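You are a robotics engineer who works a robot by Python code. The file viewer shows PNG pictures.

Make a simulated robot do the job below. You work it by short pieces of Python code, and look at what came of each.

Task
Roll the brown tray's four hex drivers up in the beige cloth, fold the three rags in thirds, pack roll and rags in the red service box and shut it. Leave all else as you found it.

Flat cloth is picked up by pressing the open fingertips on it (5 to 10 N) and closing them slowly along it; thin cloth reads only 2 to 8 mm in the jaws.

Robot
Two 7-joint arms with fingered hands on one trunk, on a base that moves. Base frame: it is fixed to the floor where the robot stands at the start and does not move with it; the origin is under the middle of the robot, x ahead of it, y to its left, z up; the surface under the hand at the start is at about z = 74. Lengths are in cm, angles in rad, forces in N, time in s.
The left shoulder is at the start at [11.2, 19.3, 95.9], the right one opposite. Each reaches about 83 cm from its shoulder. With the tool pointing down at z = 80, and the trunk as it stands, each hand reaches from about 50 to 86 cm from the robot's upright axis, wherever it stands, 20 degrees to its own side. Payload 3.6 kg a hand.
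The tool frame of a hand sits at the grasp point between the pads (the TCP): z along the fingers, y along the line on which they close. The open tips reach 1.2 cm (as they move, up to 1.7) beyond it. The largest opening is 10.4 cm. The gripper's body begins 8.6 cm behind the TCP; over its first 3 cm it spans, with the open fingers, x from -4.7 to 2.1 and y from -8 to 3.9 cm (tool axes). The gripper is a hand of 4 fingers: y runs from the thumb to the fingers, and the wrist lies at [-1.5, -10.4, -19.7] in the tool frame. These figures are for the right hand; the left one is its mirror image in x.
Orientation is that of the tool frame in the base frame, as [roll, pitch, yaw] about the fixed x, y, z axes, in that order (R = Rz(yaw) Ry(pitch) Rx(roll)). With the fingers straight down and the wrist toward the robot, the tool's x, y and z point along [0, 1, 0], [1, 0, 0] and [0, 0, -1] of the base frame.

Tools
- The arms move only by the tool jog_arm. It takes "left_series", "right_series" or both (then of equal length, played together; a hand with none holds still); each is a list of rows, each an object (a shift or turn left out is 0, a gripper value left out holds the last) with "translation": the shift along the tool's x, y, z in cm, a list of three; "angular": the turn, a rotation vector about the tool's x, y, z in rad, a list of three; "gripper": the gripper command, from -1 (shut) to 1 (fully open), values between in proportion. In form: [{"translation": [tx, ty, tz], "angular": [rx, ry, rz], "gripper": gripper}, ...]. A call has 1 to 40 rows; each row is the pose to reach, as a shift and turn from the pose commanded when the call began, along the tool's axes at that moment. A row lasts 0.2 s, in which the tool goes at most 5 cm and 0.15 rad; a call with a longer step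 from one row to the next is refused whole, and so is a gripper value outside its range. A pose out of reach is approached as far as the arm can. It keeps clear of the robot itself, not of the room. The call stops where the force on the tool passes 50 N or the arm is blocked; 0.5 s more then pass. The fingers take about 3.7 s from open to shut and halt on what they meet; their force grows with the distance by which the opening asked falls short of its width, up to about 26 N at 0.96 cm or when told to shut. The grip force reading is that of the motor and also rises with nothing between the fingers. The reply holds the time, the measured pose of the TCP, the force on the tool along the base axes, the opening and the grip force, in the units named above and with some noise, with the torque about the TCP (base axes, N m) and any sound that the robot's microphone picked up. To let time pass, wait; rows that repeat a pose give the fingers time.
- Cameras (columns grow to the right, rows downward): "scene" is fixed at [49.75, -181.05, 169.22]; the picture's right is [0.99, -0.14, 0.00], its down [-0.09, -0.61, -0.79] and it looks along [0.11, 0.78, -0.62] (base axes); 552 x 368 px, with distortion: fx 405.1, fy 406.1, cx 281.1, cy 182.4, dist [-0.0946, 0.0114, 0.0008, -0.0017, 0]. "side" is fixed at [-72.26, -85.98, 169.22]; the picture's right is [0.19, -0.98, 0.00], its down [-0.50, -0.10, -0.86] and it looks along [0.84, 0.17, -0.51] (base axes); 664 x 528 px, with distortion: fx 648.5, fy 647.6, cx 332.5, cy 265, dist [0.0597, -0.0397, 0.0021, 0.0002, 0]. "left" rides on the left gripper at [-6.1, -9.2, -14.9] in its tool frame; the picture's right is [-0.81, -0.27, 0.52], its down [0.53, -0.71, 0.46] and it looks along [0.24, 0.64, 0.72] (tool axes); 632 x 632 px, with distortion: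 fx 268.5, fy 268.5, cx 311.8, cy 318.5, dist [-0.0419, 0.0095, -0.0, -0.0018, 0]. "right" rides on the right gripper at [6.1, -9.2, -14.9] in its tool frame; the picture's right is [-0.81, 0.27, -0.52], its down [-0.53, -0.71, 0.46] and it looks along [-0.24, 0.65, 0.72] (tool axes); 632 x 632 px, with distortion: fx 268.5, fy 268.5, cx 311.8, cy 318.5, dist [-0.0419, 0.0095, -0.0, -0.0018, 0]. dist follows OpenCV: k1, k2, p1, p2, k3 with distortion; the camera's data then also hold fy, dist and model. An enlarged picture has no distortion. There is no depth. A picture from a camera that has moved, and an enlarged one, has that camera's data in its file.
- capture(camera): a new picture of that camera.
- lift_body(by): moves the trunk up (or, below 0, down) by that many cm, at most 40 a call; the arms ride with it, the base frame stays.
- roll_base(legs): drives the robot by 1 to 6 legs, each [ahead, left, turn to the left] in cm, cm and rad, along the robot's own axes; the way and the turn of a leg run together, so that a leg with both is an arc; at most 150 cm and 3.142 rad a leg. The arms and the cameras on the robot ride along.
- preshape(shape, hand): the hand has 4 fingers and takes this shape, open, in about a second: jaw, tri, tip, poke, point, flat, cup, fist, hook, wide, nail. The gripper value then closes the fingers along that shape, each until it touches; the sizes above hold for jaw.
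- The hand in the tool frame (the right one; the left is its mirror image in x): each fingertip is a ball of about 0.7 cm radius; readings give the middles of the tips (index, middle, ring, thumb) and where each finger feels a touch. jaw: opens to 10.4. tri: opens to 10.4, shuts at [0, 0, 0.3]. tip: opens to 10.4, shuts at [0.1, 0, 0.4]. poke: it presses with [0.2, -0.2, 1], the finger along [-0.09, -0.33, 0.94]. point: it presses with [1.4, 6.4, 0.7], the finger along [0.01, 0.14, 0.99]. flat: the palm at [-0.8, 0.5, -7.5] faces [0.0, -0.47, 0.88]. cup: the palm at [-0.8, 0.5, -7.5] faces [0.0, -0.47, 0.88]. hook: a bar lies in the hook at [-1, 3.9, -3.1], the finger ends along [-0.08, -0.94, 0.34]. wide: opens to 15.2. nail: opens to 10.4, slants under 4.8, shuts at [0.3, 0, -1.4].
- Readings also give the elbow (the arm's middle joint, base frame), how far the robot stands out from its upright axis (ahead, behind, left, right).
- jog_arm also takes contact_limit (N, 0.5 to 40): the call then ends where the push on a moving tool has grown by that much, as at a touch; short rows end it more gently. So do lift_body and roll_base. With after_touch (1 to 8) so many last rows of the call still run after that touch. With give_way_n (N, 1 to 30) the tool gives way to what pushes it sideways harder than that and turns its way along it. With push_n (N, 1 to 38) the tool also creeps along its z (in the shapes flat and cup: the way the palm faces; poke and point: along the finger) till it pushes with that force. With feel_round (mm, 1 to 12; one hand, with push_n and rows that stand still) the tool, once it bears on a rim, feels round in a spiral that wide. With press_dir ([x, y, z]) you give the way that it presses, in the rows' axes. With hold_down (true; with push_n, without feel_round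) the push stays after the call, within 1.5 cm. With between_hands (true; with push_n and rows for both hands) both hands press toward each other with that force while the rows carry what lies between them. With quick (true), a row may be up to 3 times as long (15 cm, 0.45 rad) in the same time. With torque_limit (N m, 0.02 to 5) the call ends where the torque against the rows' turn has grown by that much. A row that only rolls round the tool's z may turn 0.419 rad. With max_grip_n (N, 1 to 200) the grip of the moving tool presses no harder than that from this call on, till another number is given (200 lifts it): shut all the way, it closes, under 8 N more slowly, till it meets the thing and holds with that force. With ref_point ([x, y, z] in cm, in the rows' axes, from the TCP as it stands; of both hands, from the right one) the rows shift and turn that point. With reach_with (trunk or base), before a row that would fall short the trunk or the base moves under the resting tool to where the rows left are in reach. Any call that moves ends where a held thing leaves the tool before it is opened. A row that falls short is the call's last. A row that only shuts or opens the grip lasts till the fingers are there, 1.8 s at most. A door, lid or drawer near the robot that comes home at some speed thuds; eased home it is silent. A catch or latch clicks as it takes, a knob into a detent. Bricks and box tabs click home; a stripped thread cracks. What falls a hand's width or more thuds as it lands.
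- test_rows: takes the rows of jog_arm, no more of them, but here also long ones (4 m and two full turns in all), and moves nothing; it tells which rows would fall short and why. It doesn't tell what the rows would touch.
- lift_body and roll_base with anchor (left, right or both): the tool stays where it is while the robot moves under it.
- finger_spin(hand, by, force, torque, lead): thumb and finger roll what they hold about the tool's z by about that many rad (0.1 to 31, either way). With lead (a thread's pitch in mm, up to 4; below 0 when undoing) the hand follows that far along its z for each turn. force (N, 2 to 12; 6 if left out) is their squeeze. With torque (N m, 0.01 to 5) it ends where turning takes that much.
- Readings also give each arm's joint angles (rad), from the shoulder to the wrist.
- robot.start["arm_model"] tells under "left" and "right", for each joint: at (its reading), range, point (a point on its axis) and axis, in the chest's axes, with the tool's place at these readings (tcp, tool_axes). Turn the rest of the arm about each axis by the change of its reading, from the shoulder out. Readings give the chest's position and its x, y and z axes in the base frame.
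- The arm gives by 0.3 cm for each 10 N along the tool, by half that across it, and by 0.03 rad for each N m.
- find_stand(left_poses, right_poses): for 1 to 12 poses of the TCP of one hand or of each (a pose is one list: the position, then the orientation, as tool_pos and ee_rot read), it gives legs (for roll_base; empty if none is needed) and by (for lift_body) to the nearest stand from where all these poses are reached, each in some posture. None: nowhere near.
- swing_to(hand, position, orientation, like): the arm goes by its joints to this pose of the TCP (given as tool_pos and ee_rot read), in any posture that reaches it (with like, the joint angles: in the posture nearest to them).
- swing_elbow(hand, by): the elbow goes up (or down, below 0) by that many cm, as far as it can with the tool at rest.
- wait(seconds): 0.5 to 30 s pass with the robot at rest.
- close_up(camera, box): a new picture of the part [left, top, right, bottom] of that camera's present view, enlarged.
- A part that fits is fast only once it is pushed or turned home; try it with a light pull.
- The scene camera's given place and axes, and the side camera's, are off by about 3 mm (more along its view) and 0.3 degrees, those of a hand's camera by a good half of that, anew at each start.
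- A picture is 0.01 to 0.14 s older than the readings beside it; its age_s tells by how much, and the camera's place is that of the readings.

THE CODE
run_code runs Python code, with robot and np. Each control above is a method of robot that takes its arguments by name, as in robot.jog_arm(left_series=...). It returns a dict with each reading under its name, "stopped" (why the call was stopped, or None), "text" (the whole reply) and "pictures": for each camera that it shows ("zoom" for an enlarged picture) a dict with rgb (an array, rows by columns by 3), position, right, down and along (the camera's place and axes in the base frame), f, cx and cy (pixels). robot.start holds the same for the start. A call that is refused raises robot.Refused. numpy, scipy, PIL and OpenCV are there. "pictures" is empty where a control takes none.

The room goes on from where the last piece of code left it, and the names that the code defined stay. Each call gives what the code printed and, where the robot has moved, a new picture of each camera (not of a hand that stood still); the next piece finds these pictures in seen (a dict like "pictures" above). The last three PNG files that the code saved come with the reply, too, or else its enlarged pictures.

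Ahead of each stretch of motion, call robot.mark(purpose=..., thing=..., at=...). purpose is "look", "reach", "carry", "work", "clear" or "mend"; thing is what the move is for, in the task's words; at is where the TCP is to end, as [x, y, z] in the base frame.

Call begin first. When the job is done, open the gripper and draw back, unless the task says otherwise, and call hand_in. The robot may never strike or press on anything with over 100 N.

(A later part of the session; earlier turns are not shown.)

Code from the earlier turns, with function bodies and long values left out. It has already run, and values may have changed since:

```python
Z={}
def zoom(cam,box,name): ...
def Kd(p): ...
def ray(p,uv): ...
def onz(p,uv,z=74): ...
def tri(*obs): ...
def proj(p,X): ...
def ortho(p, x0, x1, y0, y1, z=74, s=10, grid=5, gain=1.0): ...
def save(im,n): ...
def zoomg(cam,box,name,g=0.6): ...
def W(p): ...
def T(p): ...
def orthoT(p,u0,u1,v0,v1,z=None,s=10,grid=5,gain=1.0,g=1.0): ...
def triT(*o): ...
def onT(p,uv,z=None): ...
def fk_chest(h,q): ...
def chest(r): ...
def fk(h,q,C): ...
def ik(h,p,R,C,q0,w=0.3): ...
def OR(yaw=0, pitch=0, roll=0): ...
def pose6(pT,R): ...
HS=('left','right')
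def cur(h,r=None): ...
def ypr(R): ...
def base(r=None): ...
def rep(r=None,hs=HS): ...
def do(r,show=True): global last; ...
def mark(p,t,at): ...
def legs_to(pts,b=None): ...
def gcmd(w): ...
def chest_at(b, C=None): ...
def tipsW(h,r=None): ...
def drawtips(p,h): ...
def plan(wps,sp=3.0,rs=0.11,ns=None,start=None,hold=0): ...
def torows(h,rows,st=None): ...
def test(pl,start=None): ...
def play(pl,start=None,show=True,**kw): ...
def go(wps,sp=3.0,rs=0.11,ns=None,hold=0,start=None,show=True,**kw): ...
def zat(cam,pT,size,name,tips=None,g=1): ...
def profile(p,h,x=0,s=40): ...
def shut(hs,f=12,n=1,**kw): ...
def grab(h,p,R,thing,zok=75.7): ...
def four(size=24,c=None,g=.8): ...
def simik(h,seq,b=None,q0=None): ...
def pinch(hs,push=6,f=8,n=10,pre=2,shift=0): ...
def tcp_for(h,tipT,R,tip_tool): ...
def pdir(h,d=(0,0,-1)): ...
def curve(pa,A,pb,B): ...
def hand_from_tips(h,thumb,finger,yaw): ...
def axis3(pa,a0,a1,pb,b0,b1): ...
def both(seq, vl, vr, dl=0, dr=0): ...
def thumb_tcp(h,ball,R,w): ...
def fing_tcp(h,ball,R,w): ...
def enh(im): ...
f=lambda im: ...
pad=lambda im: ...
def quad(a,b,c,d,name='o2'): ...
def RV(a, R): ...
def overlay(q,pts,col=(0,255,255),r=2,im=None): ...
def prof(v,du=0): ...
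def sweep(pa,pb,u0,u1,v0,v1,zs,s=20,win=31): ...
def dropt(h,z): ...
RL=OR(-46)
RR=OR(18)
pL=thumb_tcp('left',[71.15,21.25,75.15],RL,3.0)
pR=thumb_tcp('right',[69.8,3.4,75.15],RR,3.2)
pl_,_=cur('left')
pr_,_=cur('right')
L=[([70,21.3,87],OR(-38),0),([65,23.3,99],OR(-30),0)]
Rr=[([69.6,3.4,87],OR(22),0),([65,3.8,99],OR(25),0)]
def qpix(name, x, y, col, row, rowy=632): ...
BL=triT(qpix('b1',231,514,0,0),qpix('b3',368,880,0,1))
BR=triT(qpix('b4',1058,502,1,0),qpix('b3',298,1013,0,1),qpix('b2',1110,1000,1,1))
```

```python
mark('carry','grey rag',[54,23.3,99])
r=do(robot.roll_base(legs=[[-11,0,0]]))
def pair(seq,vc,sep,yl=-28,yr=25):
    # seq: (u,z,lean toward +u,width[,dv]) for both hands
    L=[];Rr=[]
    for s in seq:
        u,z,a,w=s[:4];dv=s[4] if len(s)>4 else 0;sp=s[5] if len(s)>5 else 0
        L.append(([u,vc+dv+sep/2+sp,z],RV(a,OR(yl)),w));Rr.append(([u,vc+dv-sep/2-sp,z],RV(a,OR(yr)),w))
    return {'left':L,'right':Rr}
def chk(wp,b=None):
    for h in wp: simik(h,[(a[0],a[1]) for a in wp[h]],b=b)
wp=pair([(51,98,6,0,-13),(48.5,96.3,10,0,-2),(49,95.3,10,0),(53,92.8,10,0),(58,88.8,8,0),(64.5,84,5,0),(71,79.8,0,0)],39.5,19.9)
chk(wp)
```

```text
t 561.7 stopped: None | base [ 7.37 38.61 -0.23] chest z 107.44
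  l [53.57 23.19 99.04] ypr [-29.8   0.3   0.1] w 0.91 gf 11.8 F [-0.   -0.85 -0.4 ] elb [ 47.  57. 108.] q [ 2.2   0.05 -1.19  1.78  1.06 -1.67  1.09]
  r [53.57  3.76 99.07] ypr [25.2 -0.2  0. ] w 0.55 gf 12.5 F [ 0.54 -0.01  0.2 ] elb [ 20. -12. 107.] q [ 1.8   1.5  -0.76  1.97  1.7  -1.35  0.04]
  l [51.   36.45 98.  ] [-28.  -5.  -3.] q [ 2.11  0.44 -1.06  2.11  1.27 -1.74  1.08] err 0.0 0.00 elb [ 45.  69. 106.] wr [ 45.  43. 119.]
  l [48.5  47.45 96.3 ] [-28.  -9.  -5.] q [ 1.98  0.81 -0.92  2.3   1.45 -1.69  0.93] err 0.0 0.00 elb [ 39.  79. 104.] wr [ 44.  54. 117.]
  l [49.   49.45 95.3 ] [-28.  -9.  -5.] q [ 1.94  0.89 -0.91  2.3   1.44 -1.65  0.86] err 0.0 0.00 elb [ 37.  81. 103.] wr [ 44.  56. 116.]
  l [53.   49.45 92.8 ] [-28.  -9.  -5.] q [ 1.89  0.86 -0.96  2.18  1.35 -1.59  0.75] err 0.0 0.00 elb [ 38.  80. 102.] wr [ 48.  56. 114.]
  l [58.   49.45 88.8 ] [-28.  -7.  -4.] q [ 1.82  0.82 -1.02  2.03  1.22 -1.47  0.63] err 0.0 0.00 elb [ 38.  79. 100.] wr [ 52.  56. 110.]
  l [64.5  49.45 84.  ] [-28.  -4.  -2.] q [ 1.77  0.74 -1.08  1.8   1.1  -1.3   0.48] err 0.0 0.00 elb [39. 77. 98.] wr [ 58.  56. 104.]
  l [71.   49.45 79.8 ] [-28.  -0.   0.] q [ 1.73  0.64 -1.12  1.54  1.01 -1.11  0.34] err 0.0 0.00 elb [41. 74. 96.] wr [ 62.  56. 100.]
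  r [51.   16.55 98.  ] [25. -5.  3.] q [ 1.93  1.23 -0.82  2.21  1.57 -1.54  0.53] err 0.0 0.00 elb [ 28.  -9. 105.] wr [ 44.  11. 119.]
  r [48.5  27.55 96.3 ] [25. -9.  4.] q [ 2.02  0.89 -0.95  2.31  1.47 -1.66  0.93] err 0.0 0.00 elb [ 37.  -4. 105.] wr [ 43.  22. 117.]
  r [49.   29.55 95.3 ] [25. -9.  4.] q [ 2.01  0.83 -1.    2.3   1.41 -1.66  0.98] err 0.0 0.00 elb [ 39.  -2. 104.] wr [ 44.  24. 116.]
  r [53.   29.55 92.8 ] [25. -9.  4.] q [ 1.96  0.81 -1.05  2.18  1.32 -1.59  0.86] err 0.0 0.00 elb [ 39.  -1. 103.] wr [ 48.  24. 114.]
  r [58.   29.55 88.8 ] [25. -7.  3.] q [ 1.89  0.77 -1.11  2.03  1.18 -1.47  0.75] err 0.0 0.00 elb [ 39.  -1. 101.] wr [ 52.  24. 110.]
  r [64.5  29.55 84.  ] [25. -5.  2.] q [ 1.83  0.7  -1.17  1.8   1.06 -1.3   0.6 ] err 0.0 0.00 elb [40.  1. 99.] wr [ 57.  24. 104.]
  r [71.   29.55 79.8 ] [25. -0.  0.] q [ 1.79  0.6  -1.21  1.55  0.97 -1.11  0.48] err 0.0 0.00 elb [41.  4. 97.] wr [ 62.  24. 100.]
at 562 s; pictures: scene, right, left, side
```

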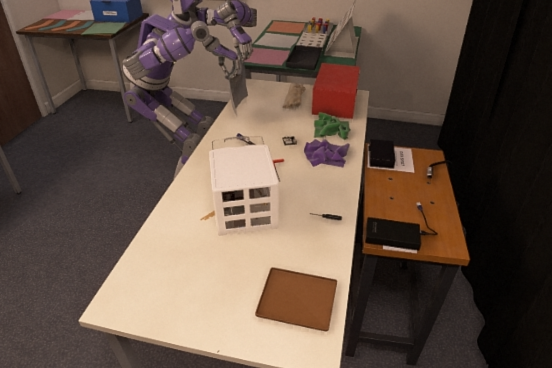

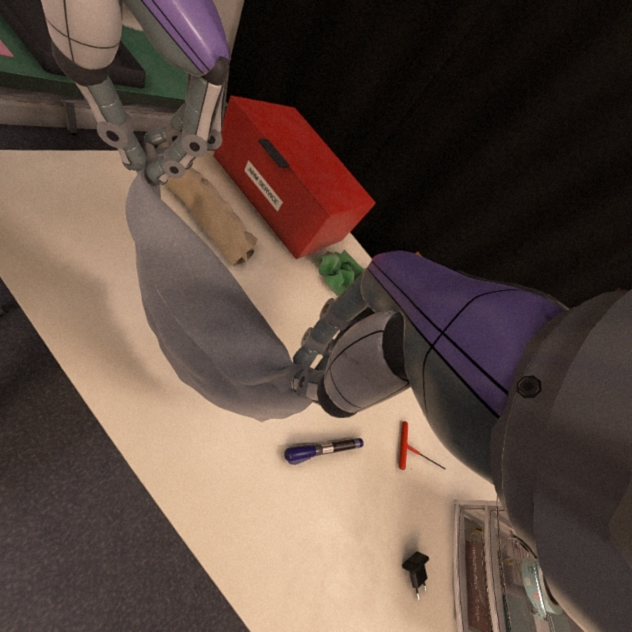

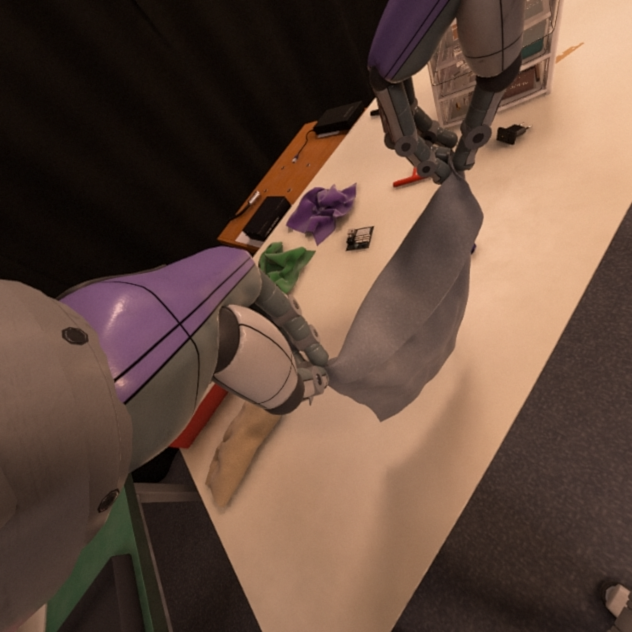

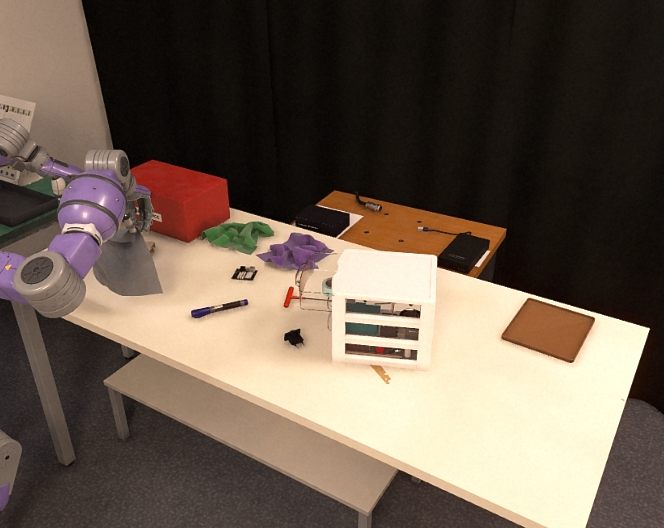

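```python
wp=pair([(51,98,6,0,-13),(48.3,96.5,10,0,-2),(48.8,95.3,10,0),(53,93.0,10,0),(58,89.0,8,0)],39.5,19.9)
mark('work','grey rag',wp['left'][-1][0])
r=go(wp,sp=2.2,max_grip_n=12)
quad(zat('left',(54,40,78),40,'b1',g=.6),zat('right',(54,40,78),40,'b4',g=.6),zat('scene',(56,39,80),28,'b3',g=.7),zat('side',(55,39,78),34,'b2',g=.7))
```

```text
t 567.0 stopped: None | base [ 7.32 38.61 -0.23] chest z 107.38
  l [58.01 49.46 88.95] ypr [-28.1  -7.2  -3.8] w 0.91 gf 11.6 F [-0.04 -0.76 -0.4 ] elb [ 38.  79. 100.] q [ 1.86  0.83 -1.06  2.03  1.23 -1.45  0.64]
  r [57.95 29.57 88.92] ypr [25.3 -7.2  3.6] w 0.56 gf 12.3 F [ 0.23 -0.34  0.4 ] elb [ 39.  -0. 100.] q [ 1.86  0.76 -1.07  2.04  1.18 -1.5   0.73]
  > ["left joints allow a turn about the tool's z of: [3.142, -2.793]", "right joints allow a turn about the tool's z of: [2.793, -3.142]"]
at 568 s; pictures: scene, right, left, side, o2.png
```

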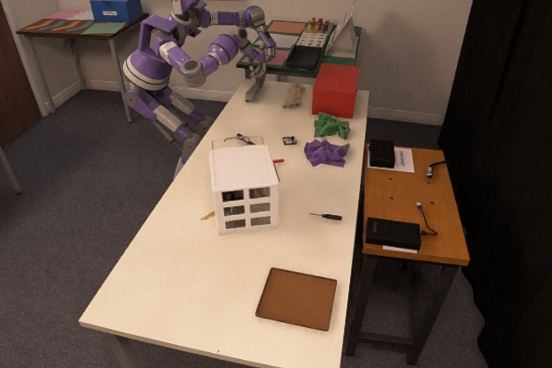

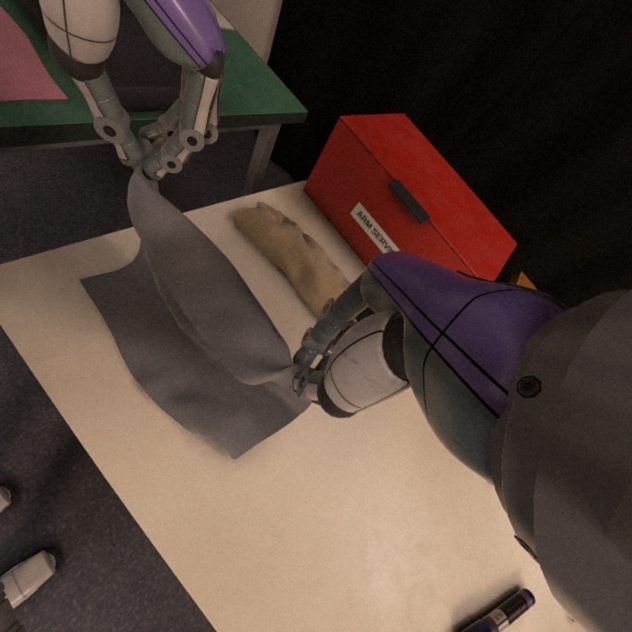

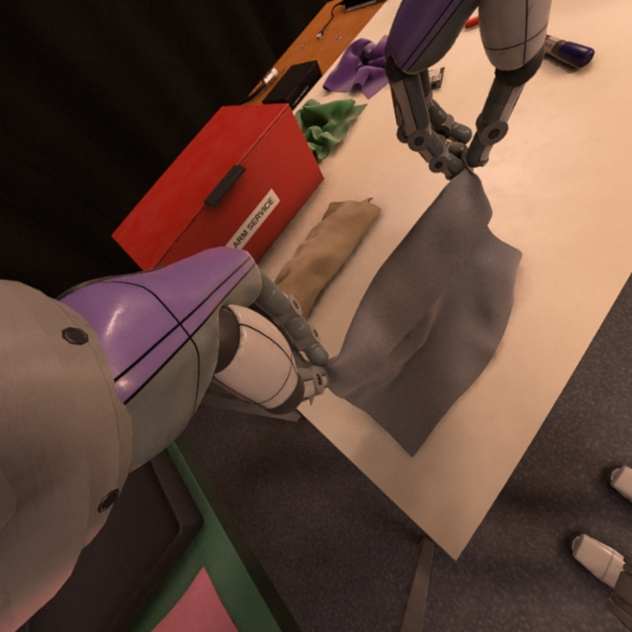

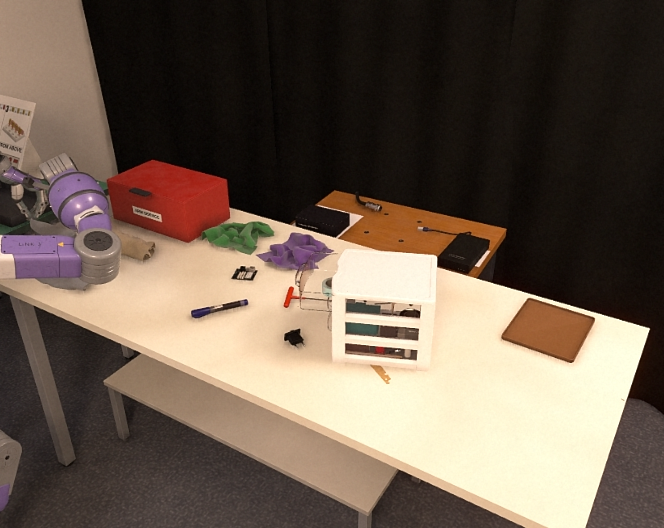

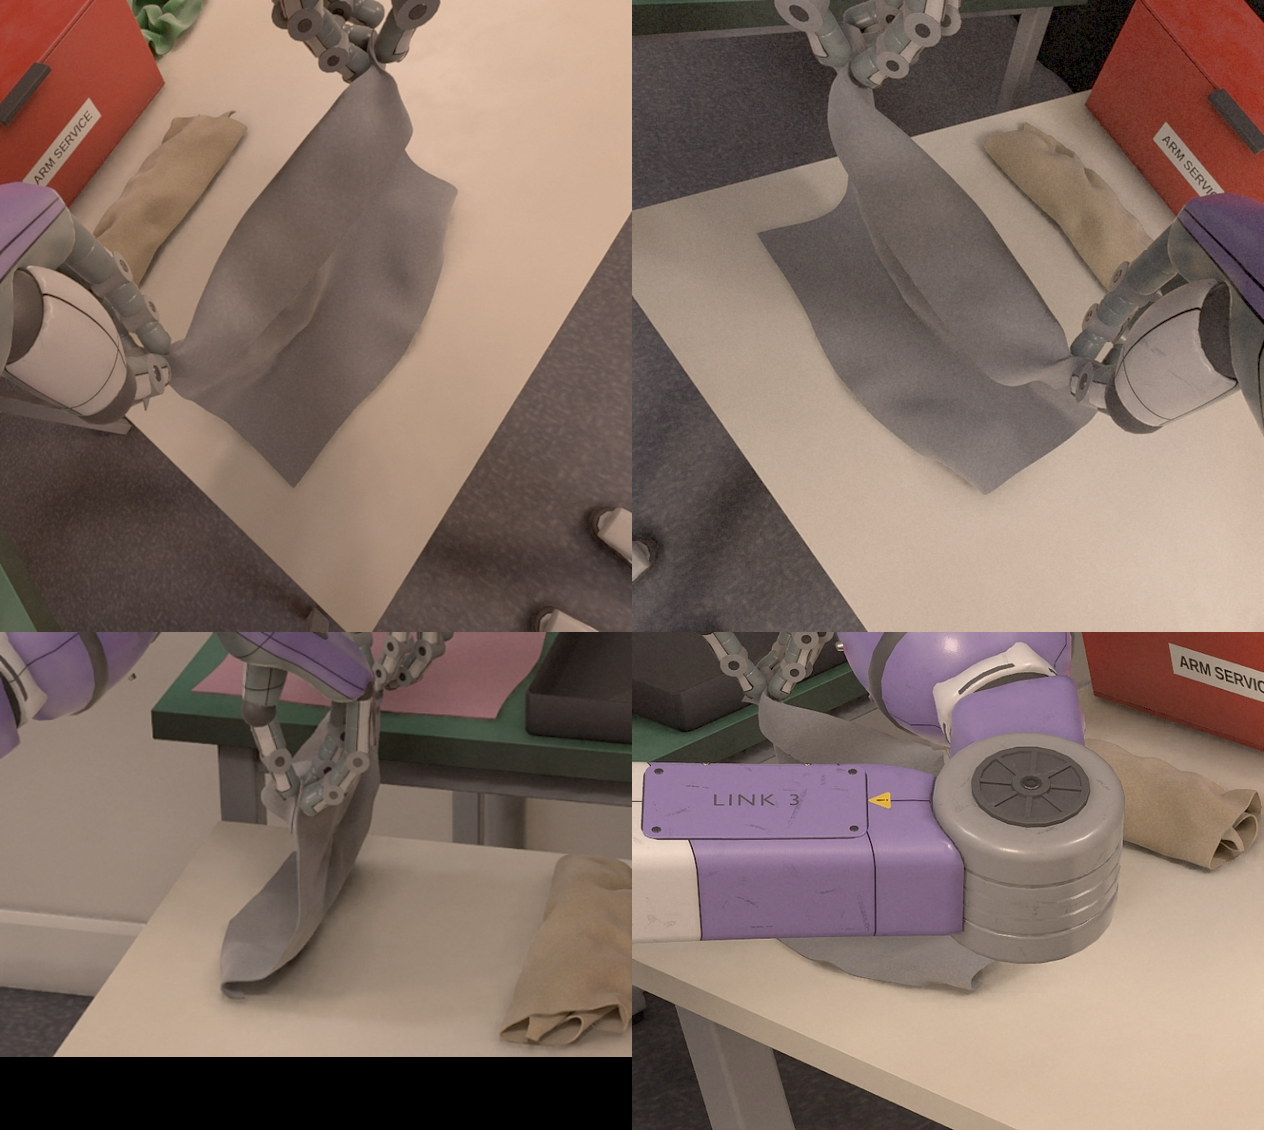

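```python
def ortho2(u0,u1,v0,v1,z=74.2,s=16,g=.6,name='o1'):
    pl=robot.capture(camera='left')['pictures']['left'];pr=robot.capture(camera='right')['pictures']['right']
    save(np.hstack([orthoT(pl,u0,u1,v0,v1,z,s,2,g=g),orthoT(pr,u0,u1,v0,v1,z,s,2,g=g)]),name)
ortho2(44,84,22,56,s=18)
quad(zat('right',(53,28,74.5),10,'b1',g=.6),zat('side',(53,28,74.5),10,'b4',g=.6),zat('scene',(53,28,74.5),10,'b3',g=.7),zat('left',(53,28,74.5),12,'b2',g=.6))
```

```text
at 568 s; pictures: o1.png, o2.png
```

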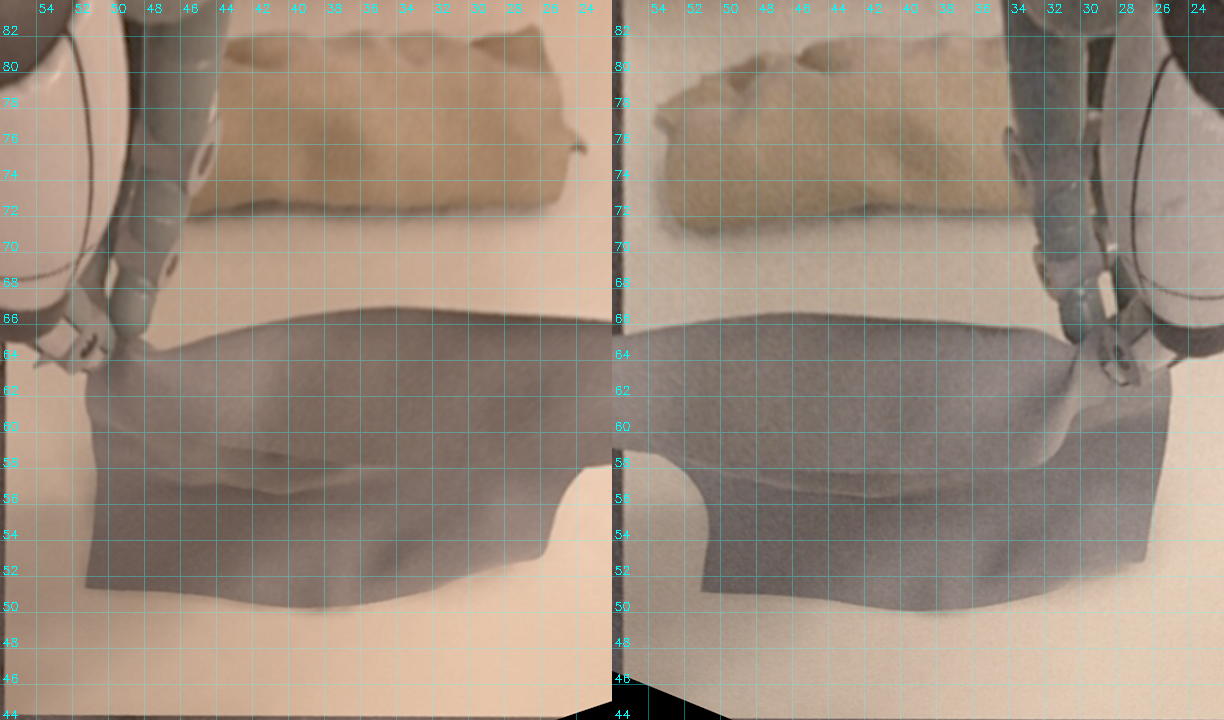

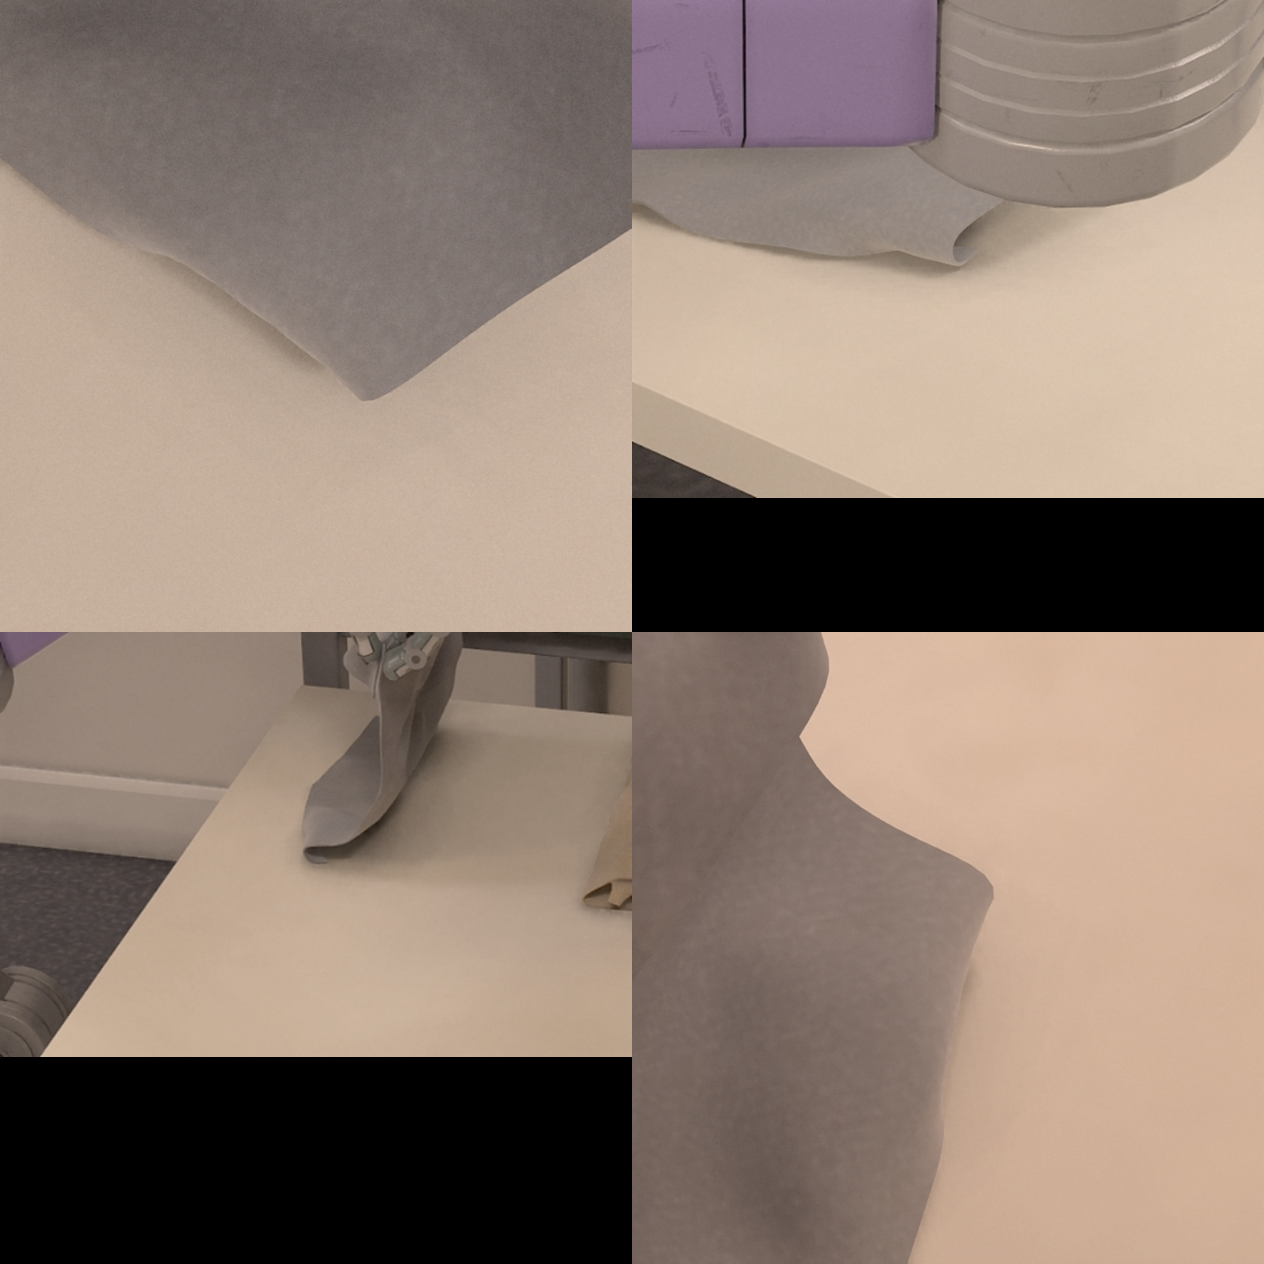

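```python
wp=pair([(63.5,87.6,7,0),(68.3,83.6,4,0),(71.2,80.2,0,0)],39.5,20.1)
mark('work','grey rag',wp['left'][-1][0])
r=go(wp,sp=2.0,max_grip_n=12)
quad(zat('left',(62,42,75),34,'b1',g=.6),zat('right',(62,36,75),34,'b4',g=.6),zat('scene',(63,36,76),22,'b3',g=.7),zat('side',(60,36,76),28,'b2',g=.7))
ortho2(44,80,22,56,s=18)
```

```text
t 570.2 stopped: None | base [ 7.32 38.61 -0.23] chest z 107.42
  l [71.22 49.49 80.22] ypr [-28.2  -0.1   0.1] w 0.91 gf 12.6 F [ 0.1  -1.14  0.  ] elb [41. 74. 96.] q [ 1.74  0.64 -1.12  1.53  1.02 -1.12  0.33]
  r [71.16 29.41 80.25] ypr [25.2 -0.3  0. ] w 0.56 gf 11.9 F [0.19 0.07 0.6 ] elb [41.  4. 96.] q [ 1.76  0.59 -1.15  1.54  0.96 -1.14  0.44]
  > ["left joints allow a turn about the tool's z of: [1.222, -2.269]", "right joints allow a turn about the tool's z of: [2.094, -1.396]"]
at 575 s; pictures: scene, right, left, side, o2.png, o1.png
```

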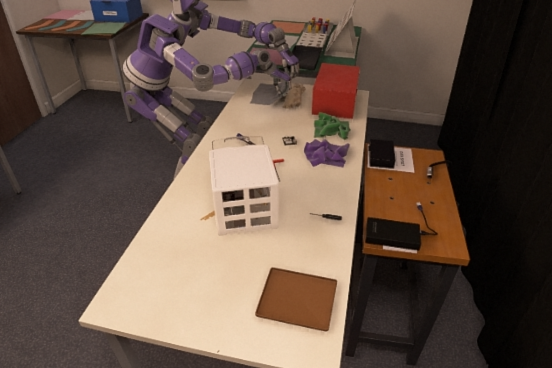

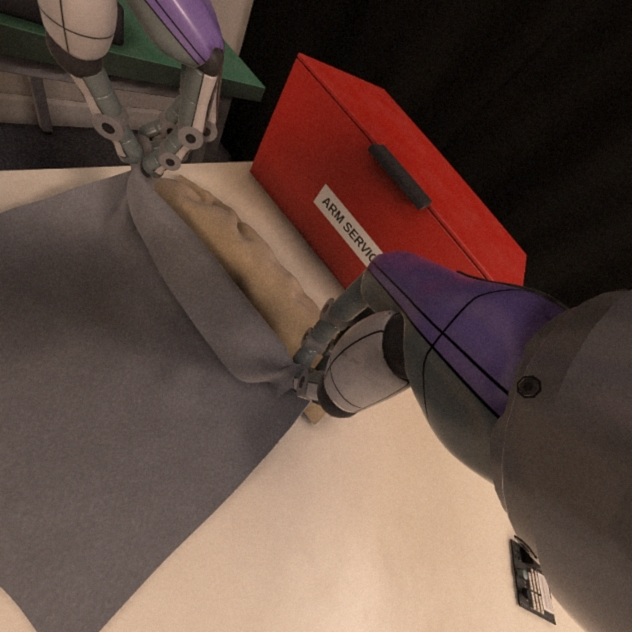

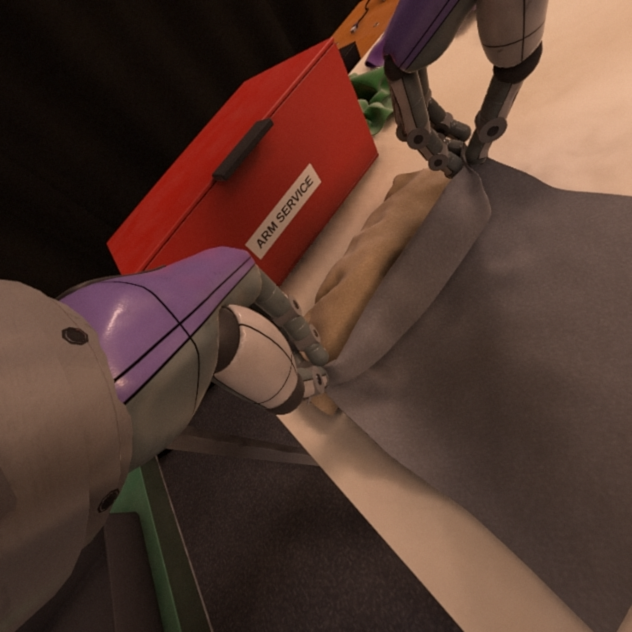

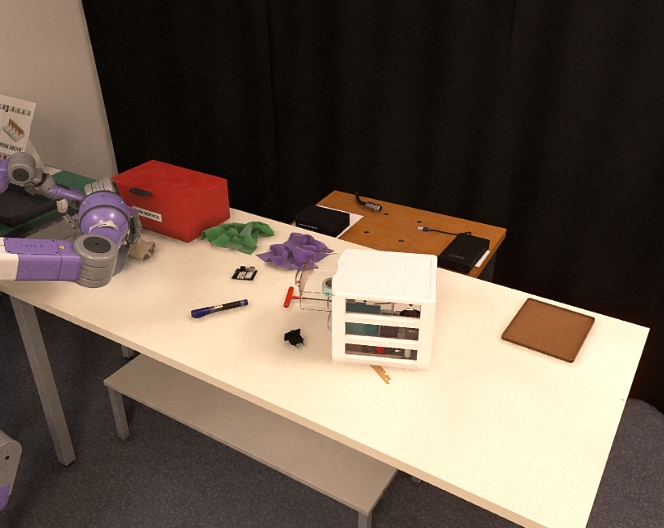

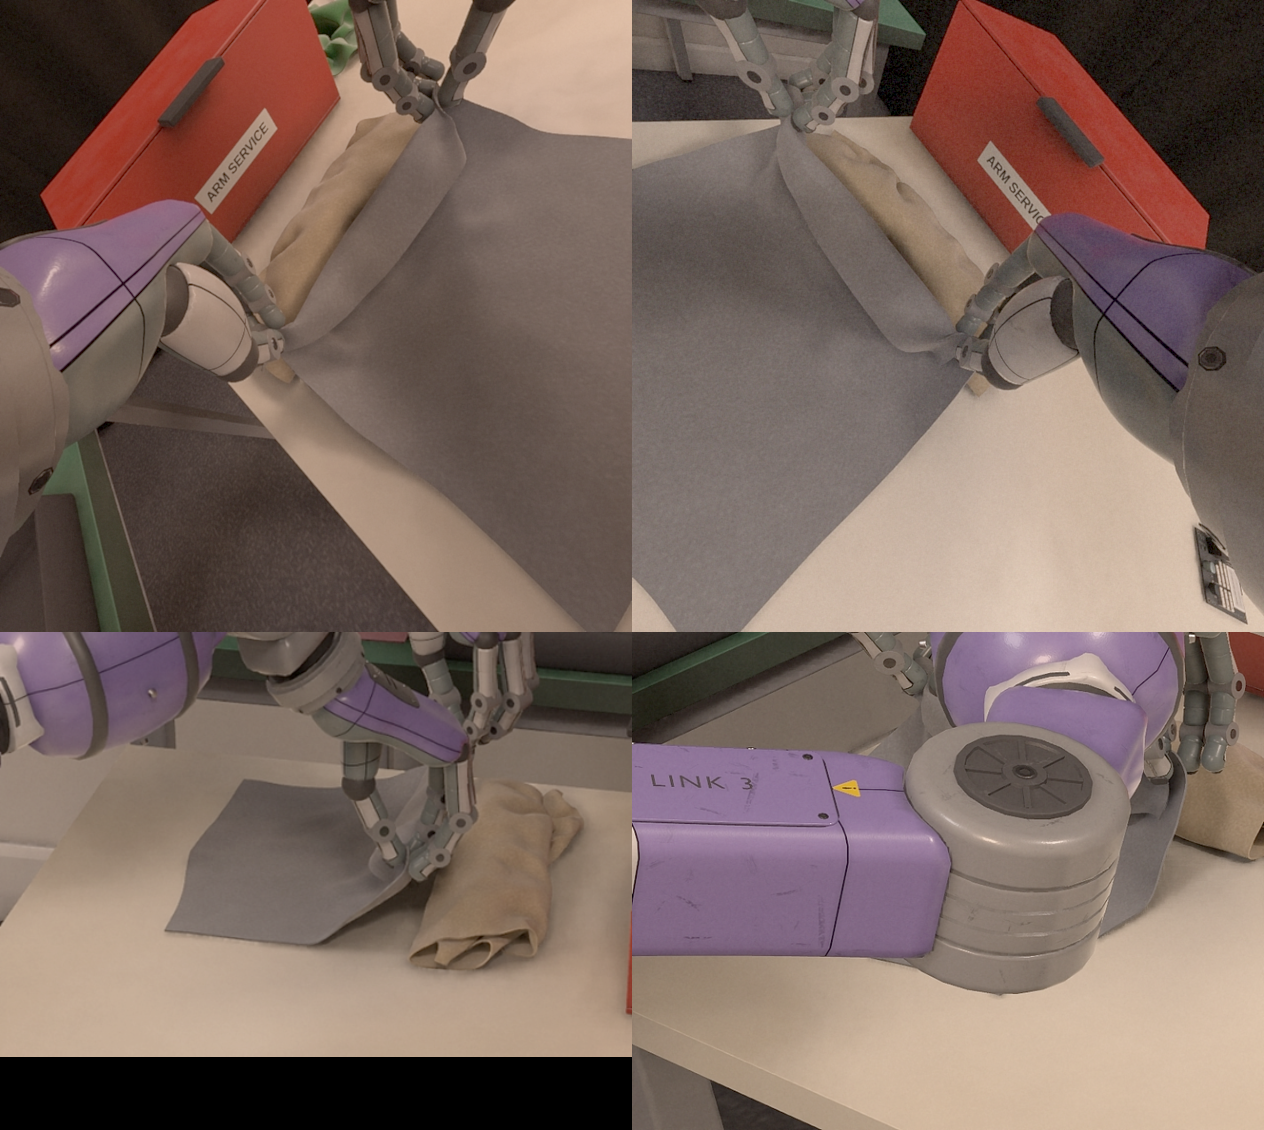

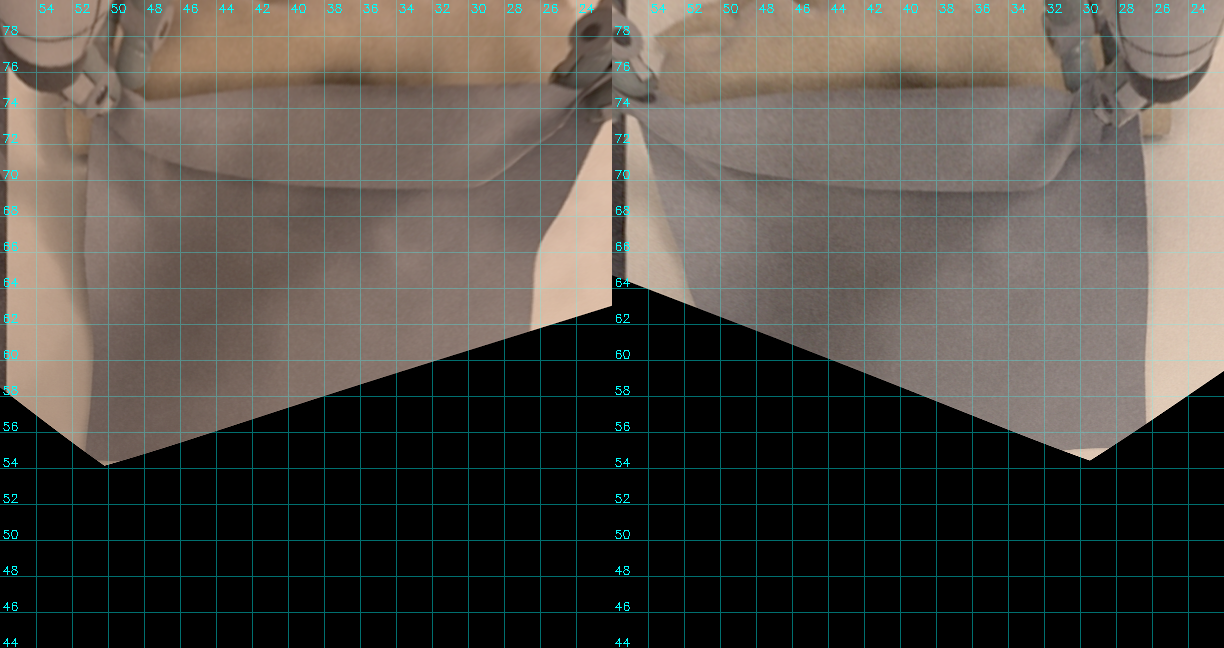

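```python
wp=pair([(68.3,80.4,5,0),(65.4,79.4,10,0),(66.2,77.6,10,0),(67.9,76.2,6,0)],39.4,20.1)
mark('work','grey rag',wp['left'][-1][0])
r=go(wp,ns=[3,3,3,3],max_grip_n=12)
quad(zat('left',(65,44,75),24,'b1',g=.6),zat('right',(65,34,75),24,'b4',g=.6),zat('scene',(64,34,76),16,'b3',g=.7),zat('side',(62,36,76),28,'b2',g=.7))
ortho2(50,78,22,56,z=74.4,s=18)
```

```text
t 578.3 stopped: None | base [ 7.32 38.61 -0.23] chest z 107.46
  l [67.88 49.46 76.21] ypr [-28.1  -5.3  -3.1] w 0.91 gf 12.2 F [-0.14 -0.48  0.5 ] elb [40. 75. 95.] q [ 1.68  0.66 -1.15  1.57  1.05 -1.13  0.36]
  r [67.92 29.37 76.18] ypr [24.8 -5.3  2.4] w 0.56 gf 12.1 F [ 0.29 -0.21  0.5 ] elb [40.  4. 95.] q [ 1.69  0.61 -1.16  1.57  0.97 -1.17  0.47]
  > ["left joints allow a turn about the tool's z of: [1.396, -2.269]", "right joints allow a turn about the tool's z of: [2.269, -1.396]"]
at 583 s; pictures: scene, right, left, side, o2.png, o1.png
```

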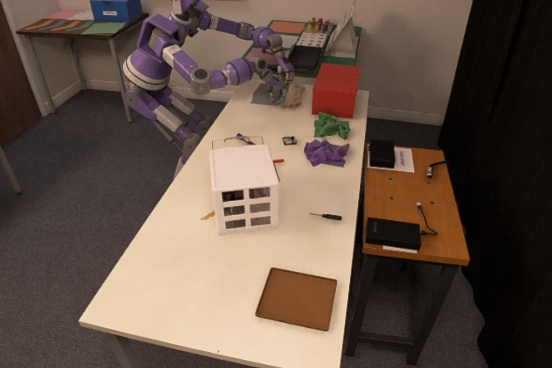

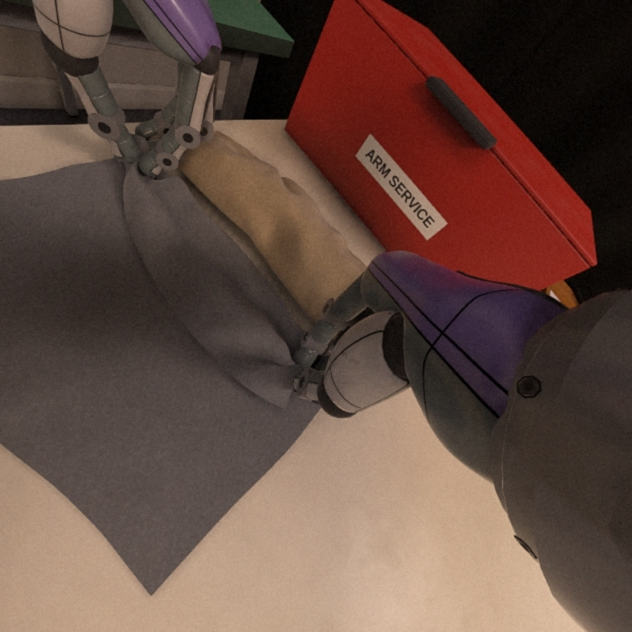

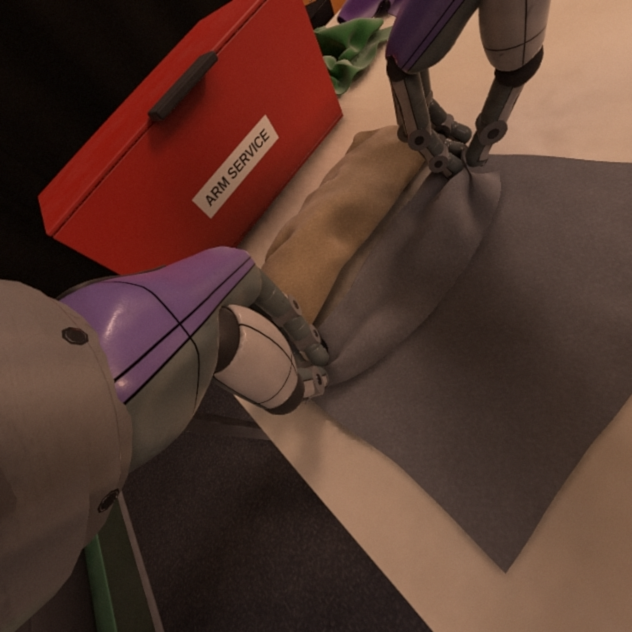

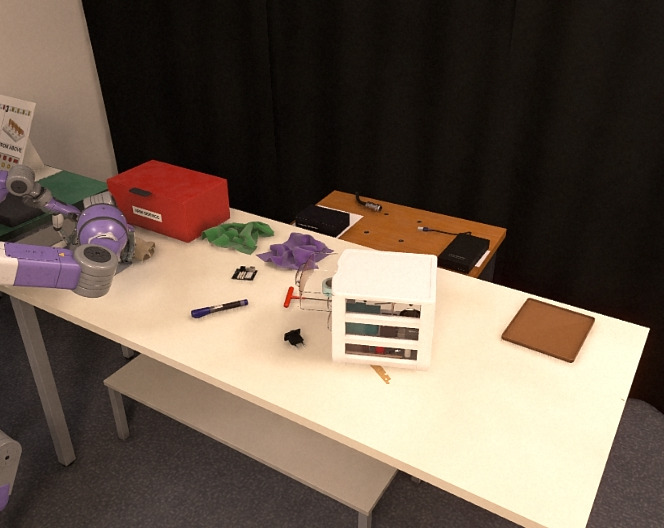

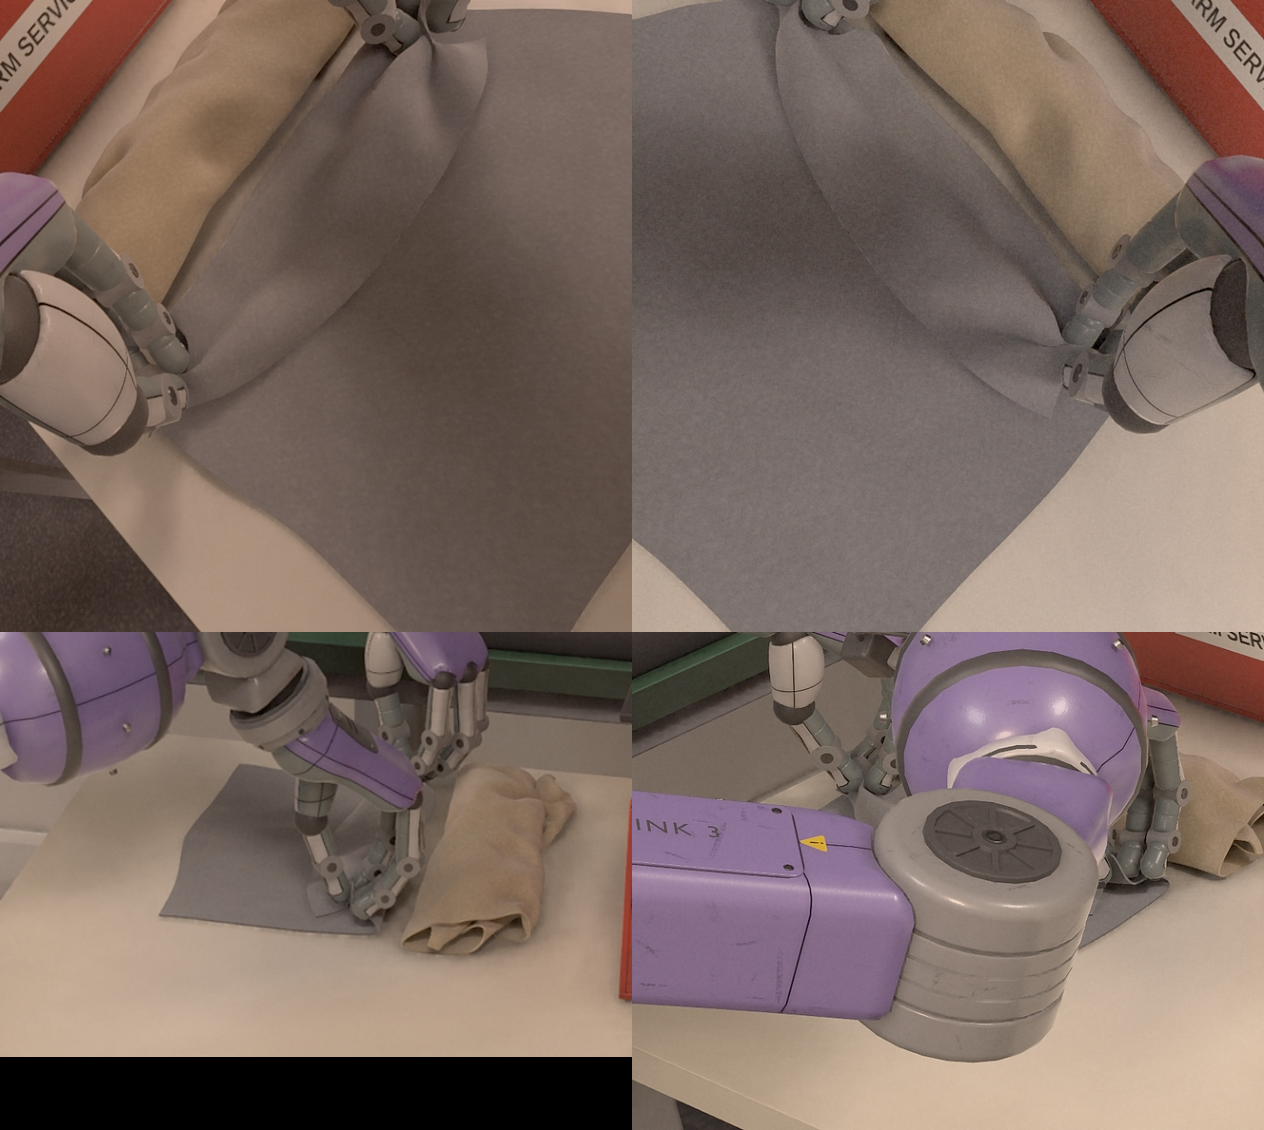

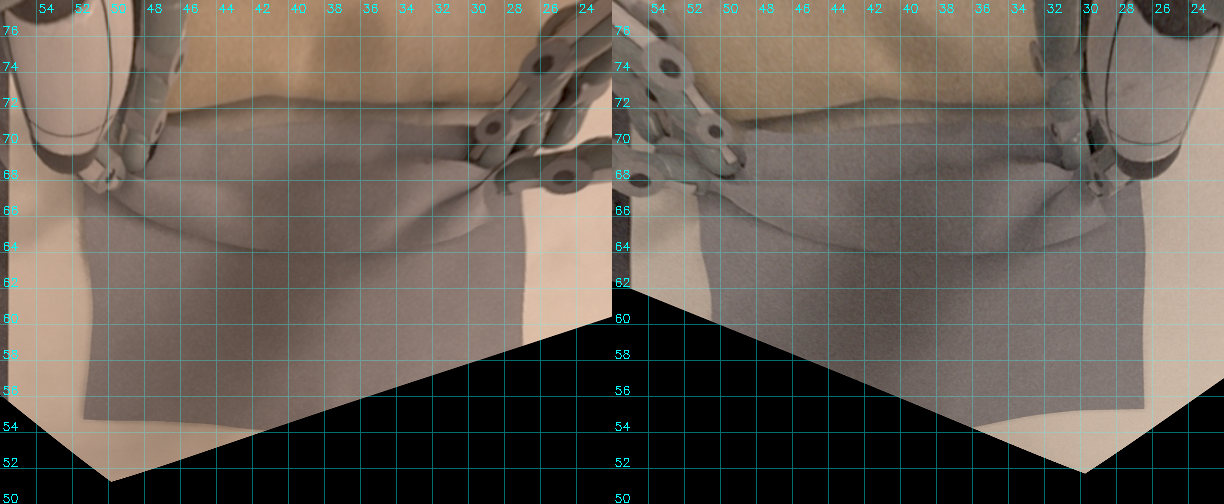

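```python
mark('clear','grey rag',[64.5,50,80])
wp=pair([(66.8,76.1,4,0),(65.5,75.85,0,3.0,0,.6),(64.5,79.5,-2,3.2,0,.6)],39.4,20.1)
r=go(wp,ns=[2,5,3])
RL=RV(-18,OR(-90,2));RR=RV(-18,OR(90,2))
pL=thumb_tcp('left',[55.9,50.6,75.0],RL,2.9);pR=thumb_tcp('right',[56.5,27.2,75.0],RR,2.9);print(pL,pR)
if not r['stopped']:
    mark('reach','grey rag',pL+[0,0,3])
    r=go({'left':[(pL+[0,0,3.2],RL,2.9)],'right':[(pR+[0,0,3.2],RR,2.9)]},sp=2.5,rs=.13)
chk({'left':[(pL,RL),([62.5,48.4,80.5],RV(8,OR(-90))),([68.5,48.4,77.8],RV(30,OR(-90)))],'right':[(pR,RR),([62.5,29.4,80.5],RV(8,OR(90))),([68.5,29.4,77.8],RV(30,OR(90)))]},b=[14.5,38.6,0])
quad(zat('left',(60,46,75),24,'b1',g=.6),zat('right',(60,32,75),24,'b4',g=.6),zat('scene',(64,36,76),18,'b3',g=.7),zat('side',(62,36,76),28,'b2',g=.7))
ortho2(50,78,22,56,z=74.4,s=18)
```

```text
t 586.1 stopped: None | base [ 7.32 38.61 -0.23] chest z 107.52
  l [64.47 50.06 79.42] ypr [-27.9   1.8   1.1] w 3.23 gf 0.1 F [ 0.15 -0.69 -0.3 ] elb [37. 78. 96.] q [ 1.65  0.81 -1.13  1.89  0.89 -1.13  0.54]
  r [64.56 28.69 79.46] ypr [25.   1.7 -0.8] w 3.19 gf 0.1 F [0.5  0.08 0.2 ] elb [38. -0. 95.] q [ 1.66  0.75 -1.15  1.88  0.84 -1.17  0.63]
  > ["left joints allow a turn about the tool's z of: [3.142, -2.618]", "right joints allow a turn about the tool's z of: [2.618, -3.142]"]
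[55.77 48.43 75.39] [56.37 29.37 75.39]
t 588.9 stopped: None | base [ 7.32 38.61 -0.23] chest z 107.43
  l [55.79 48.42 78.68] ypr [-91.    2.1  18.2] w 3.04 gf 0.0 F [-0.25 -1.05 -0.5 ] elb [33. 82. 98.] q [ 1.66  0.99 -1.23  2.04  1.46 -0.88 -0.75]
  r [56.35 29.39 78.57] ypr [ 90.4   2.1 -18.4] w 3.01 gf 0.0 F [0.8  0.72 0.7 ] elb [34. -5. 98.] q [ 1.68  0.96 -1.26  2.02  1.45 -0.87 -0.73]
  > ["left joints allow a turn about the tool's z of: [3.665, -2.967]", "right joints allow a turn about the tool's z of: [2.967, -3.491]"]
  l [55.77 48.43 75.39] [-91.   2.  18.] q [ 1.51  1.1  -1.27  2.27  1.23 -0.79 -0.58] err 0.0 0.00 elb [37. 84. 97.] wr [51. 60. 94.]
  l [62.5 48.4 80.5] [-90.  -0.  -8.] q [ 1.74  0.78 -1.16  1.69  1.81 -1.3  -0.74] err 0.0 0.00 elb [45. 78. 97.] wr [ 67.  59. 100.]
  l [68.5 48.4 77.8] [-90.  -0. -30.] q [ 1.83  0.35 -1.17  0.76  1.94 -1.7  -1.01] err 0.0 0.00 elb [52. 66. 97.] wr [80. 59. 94.]
  r [56.37 29.37 75.39] [ 91.   2. -18.] q [ 1.55  1.08 -1.3   2.25  1.22 -0.79 -0.56] err 0.0 0.00 elb [38. -7. 97.] wr [52. 18. 94.]
  r [62.5 29.4 80.5] [90. -0.  8.] q [ 1.75  0.78 -1.18  1.69  1.81 -1.29 -0.73] err 0.0 0.00 elb [46. -1. 97.] wr [ 67.  19. 100.]
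  r [68.5 29.4 77.8] [90. -0. 30.] q [ 1.83  0.35 -1.19  0.76  1.95 -1.69 -1.  ] err 0.0 0.00 elb [52. 11. 97.] wr [80. 19. 94.]
at 589 s; pictures: scene, right, left, side, o2.png, o1.png
```

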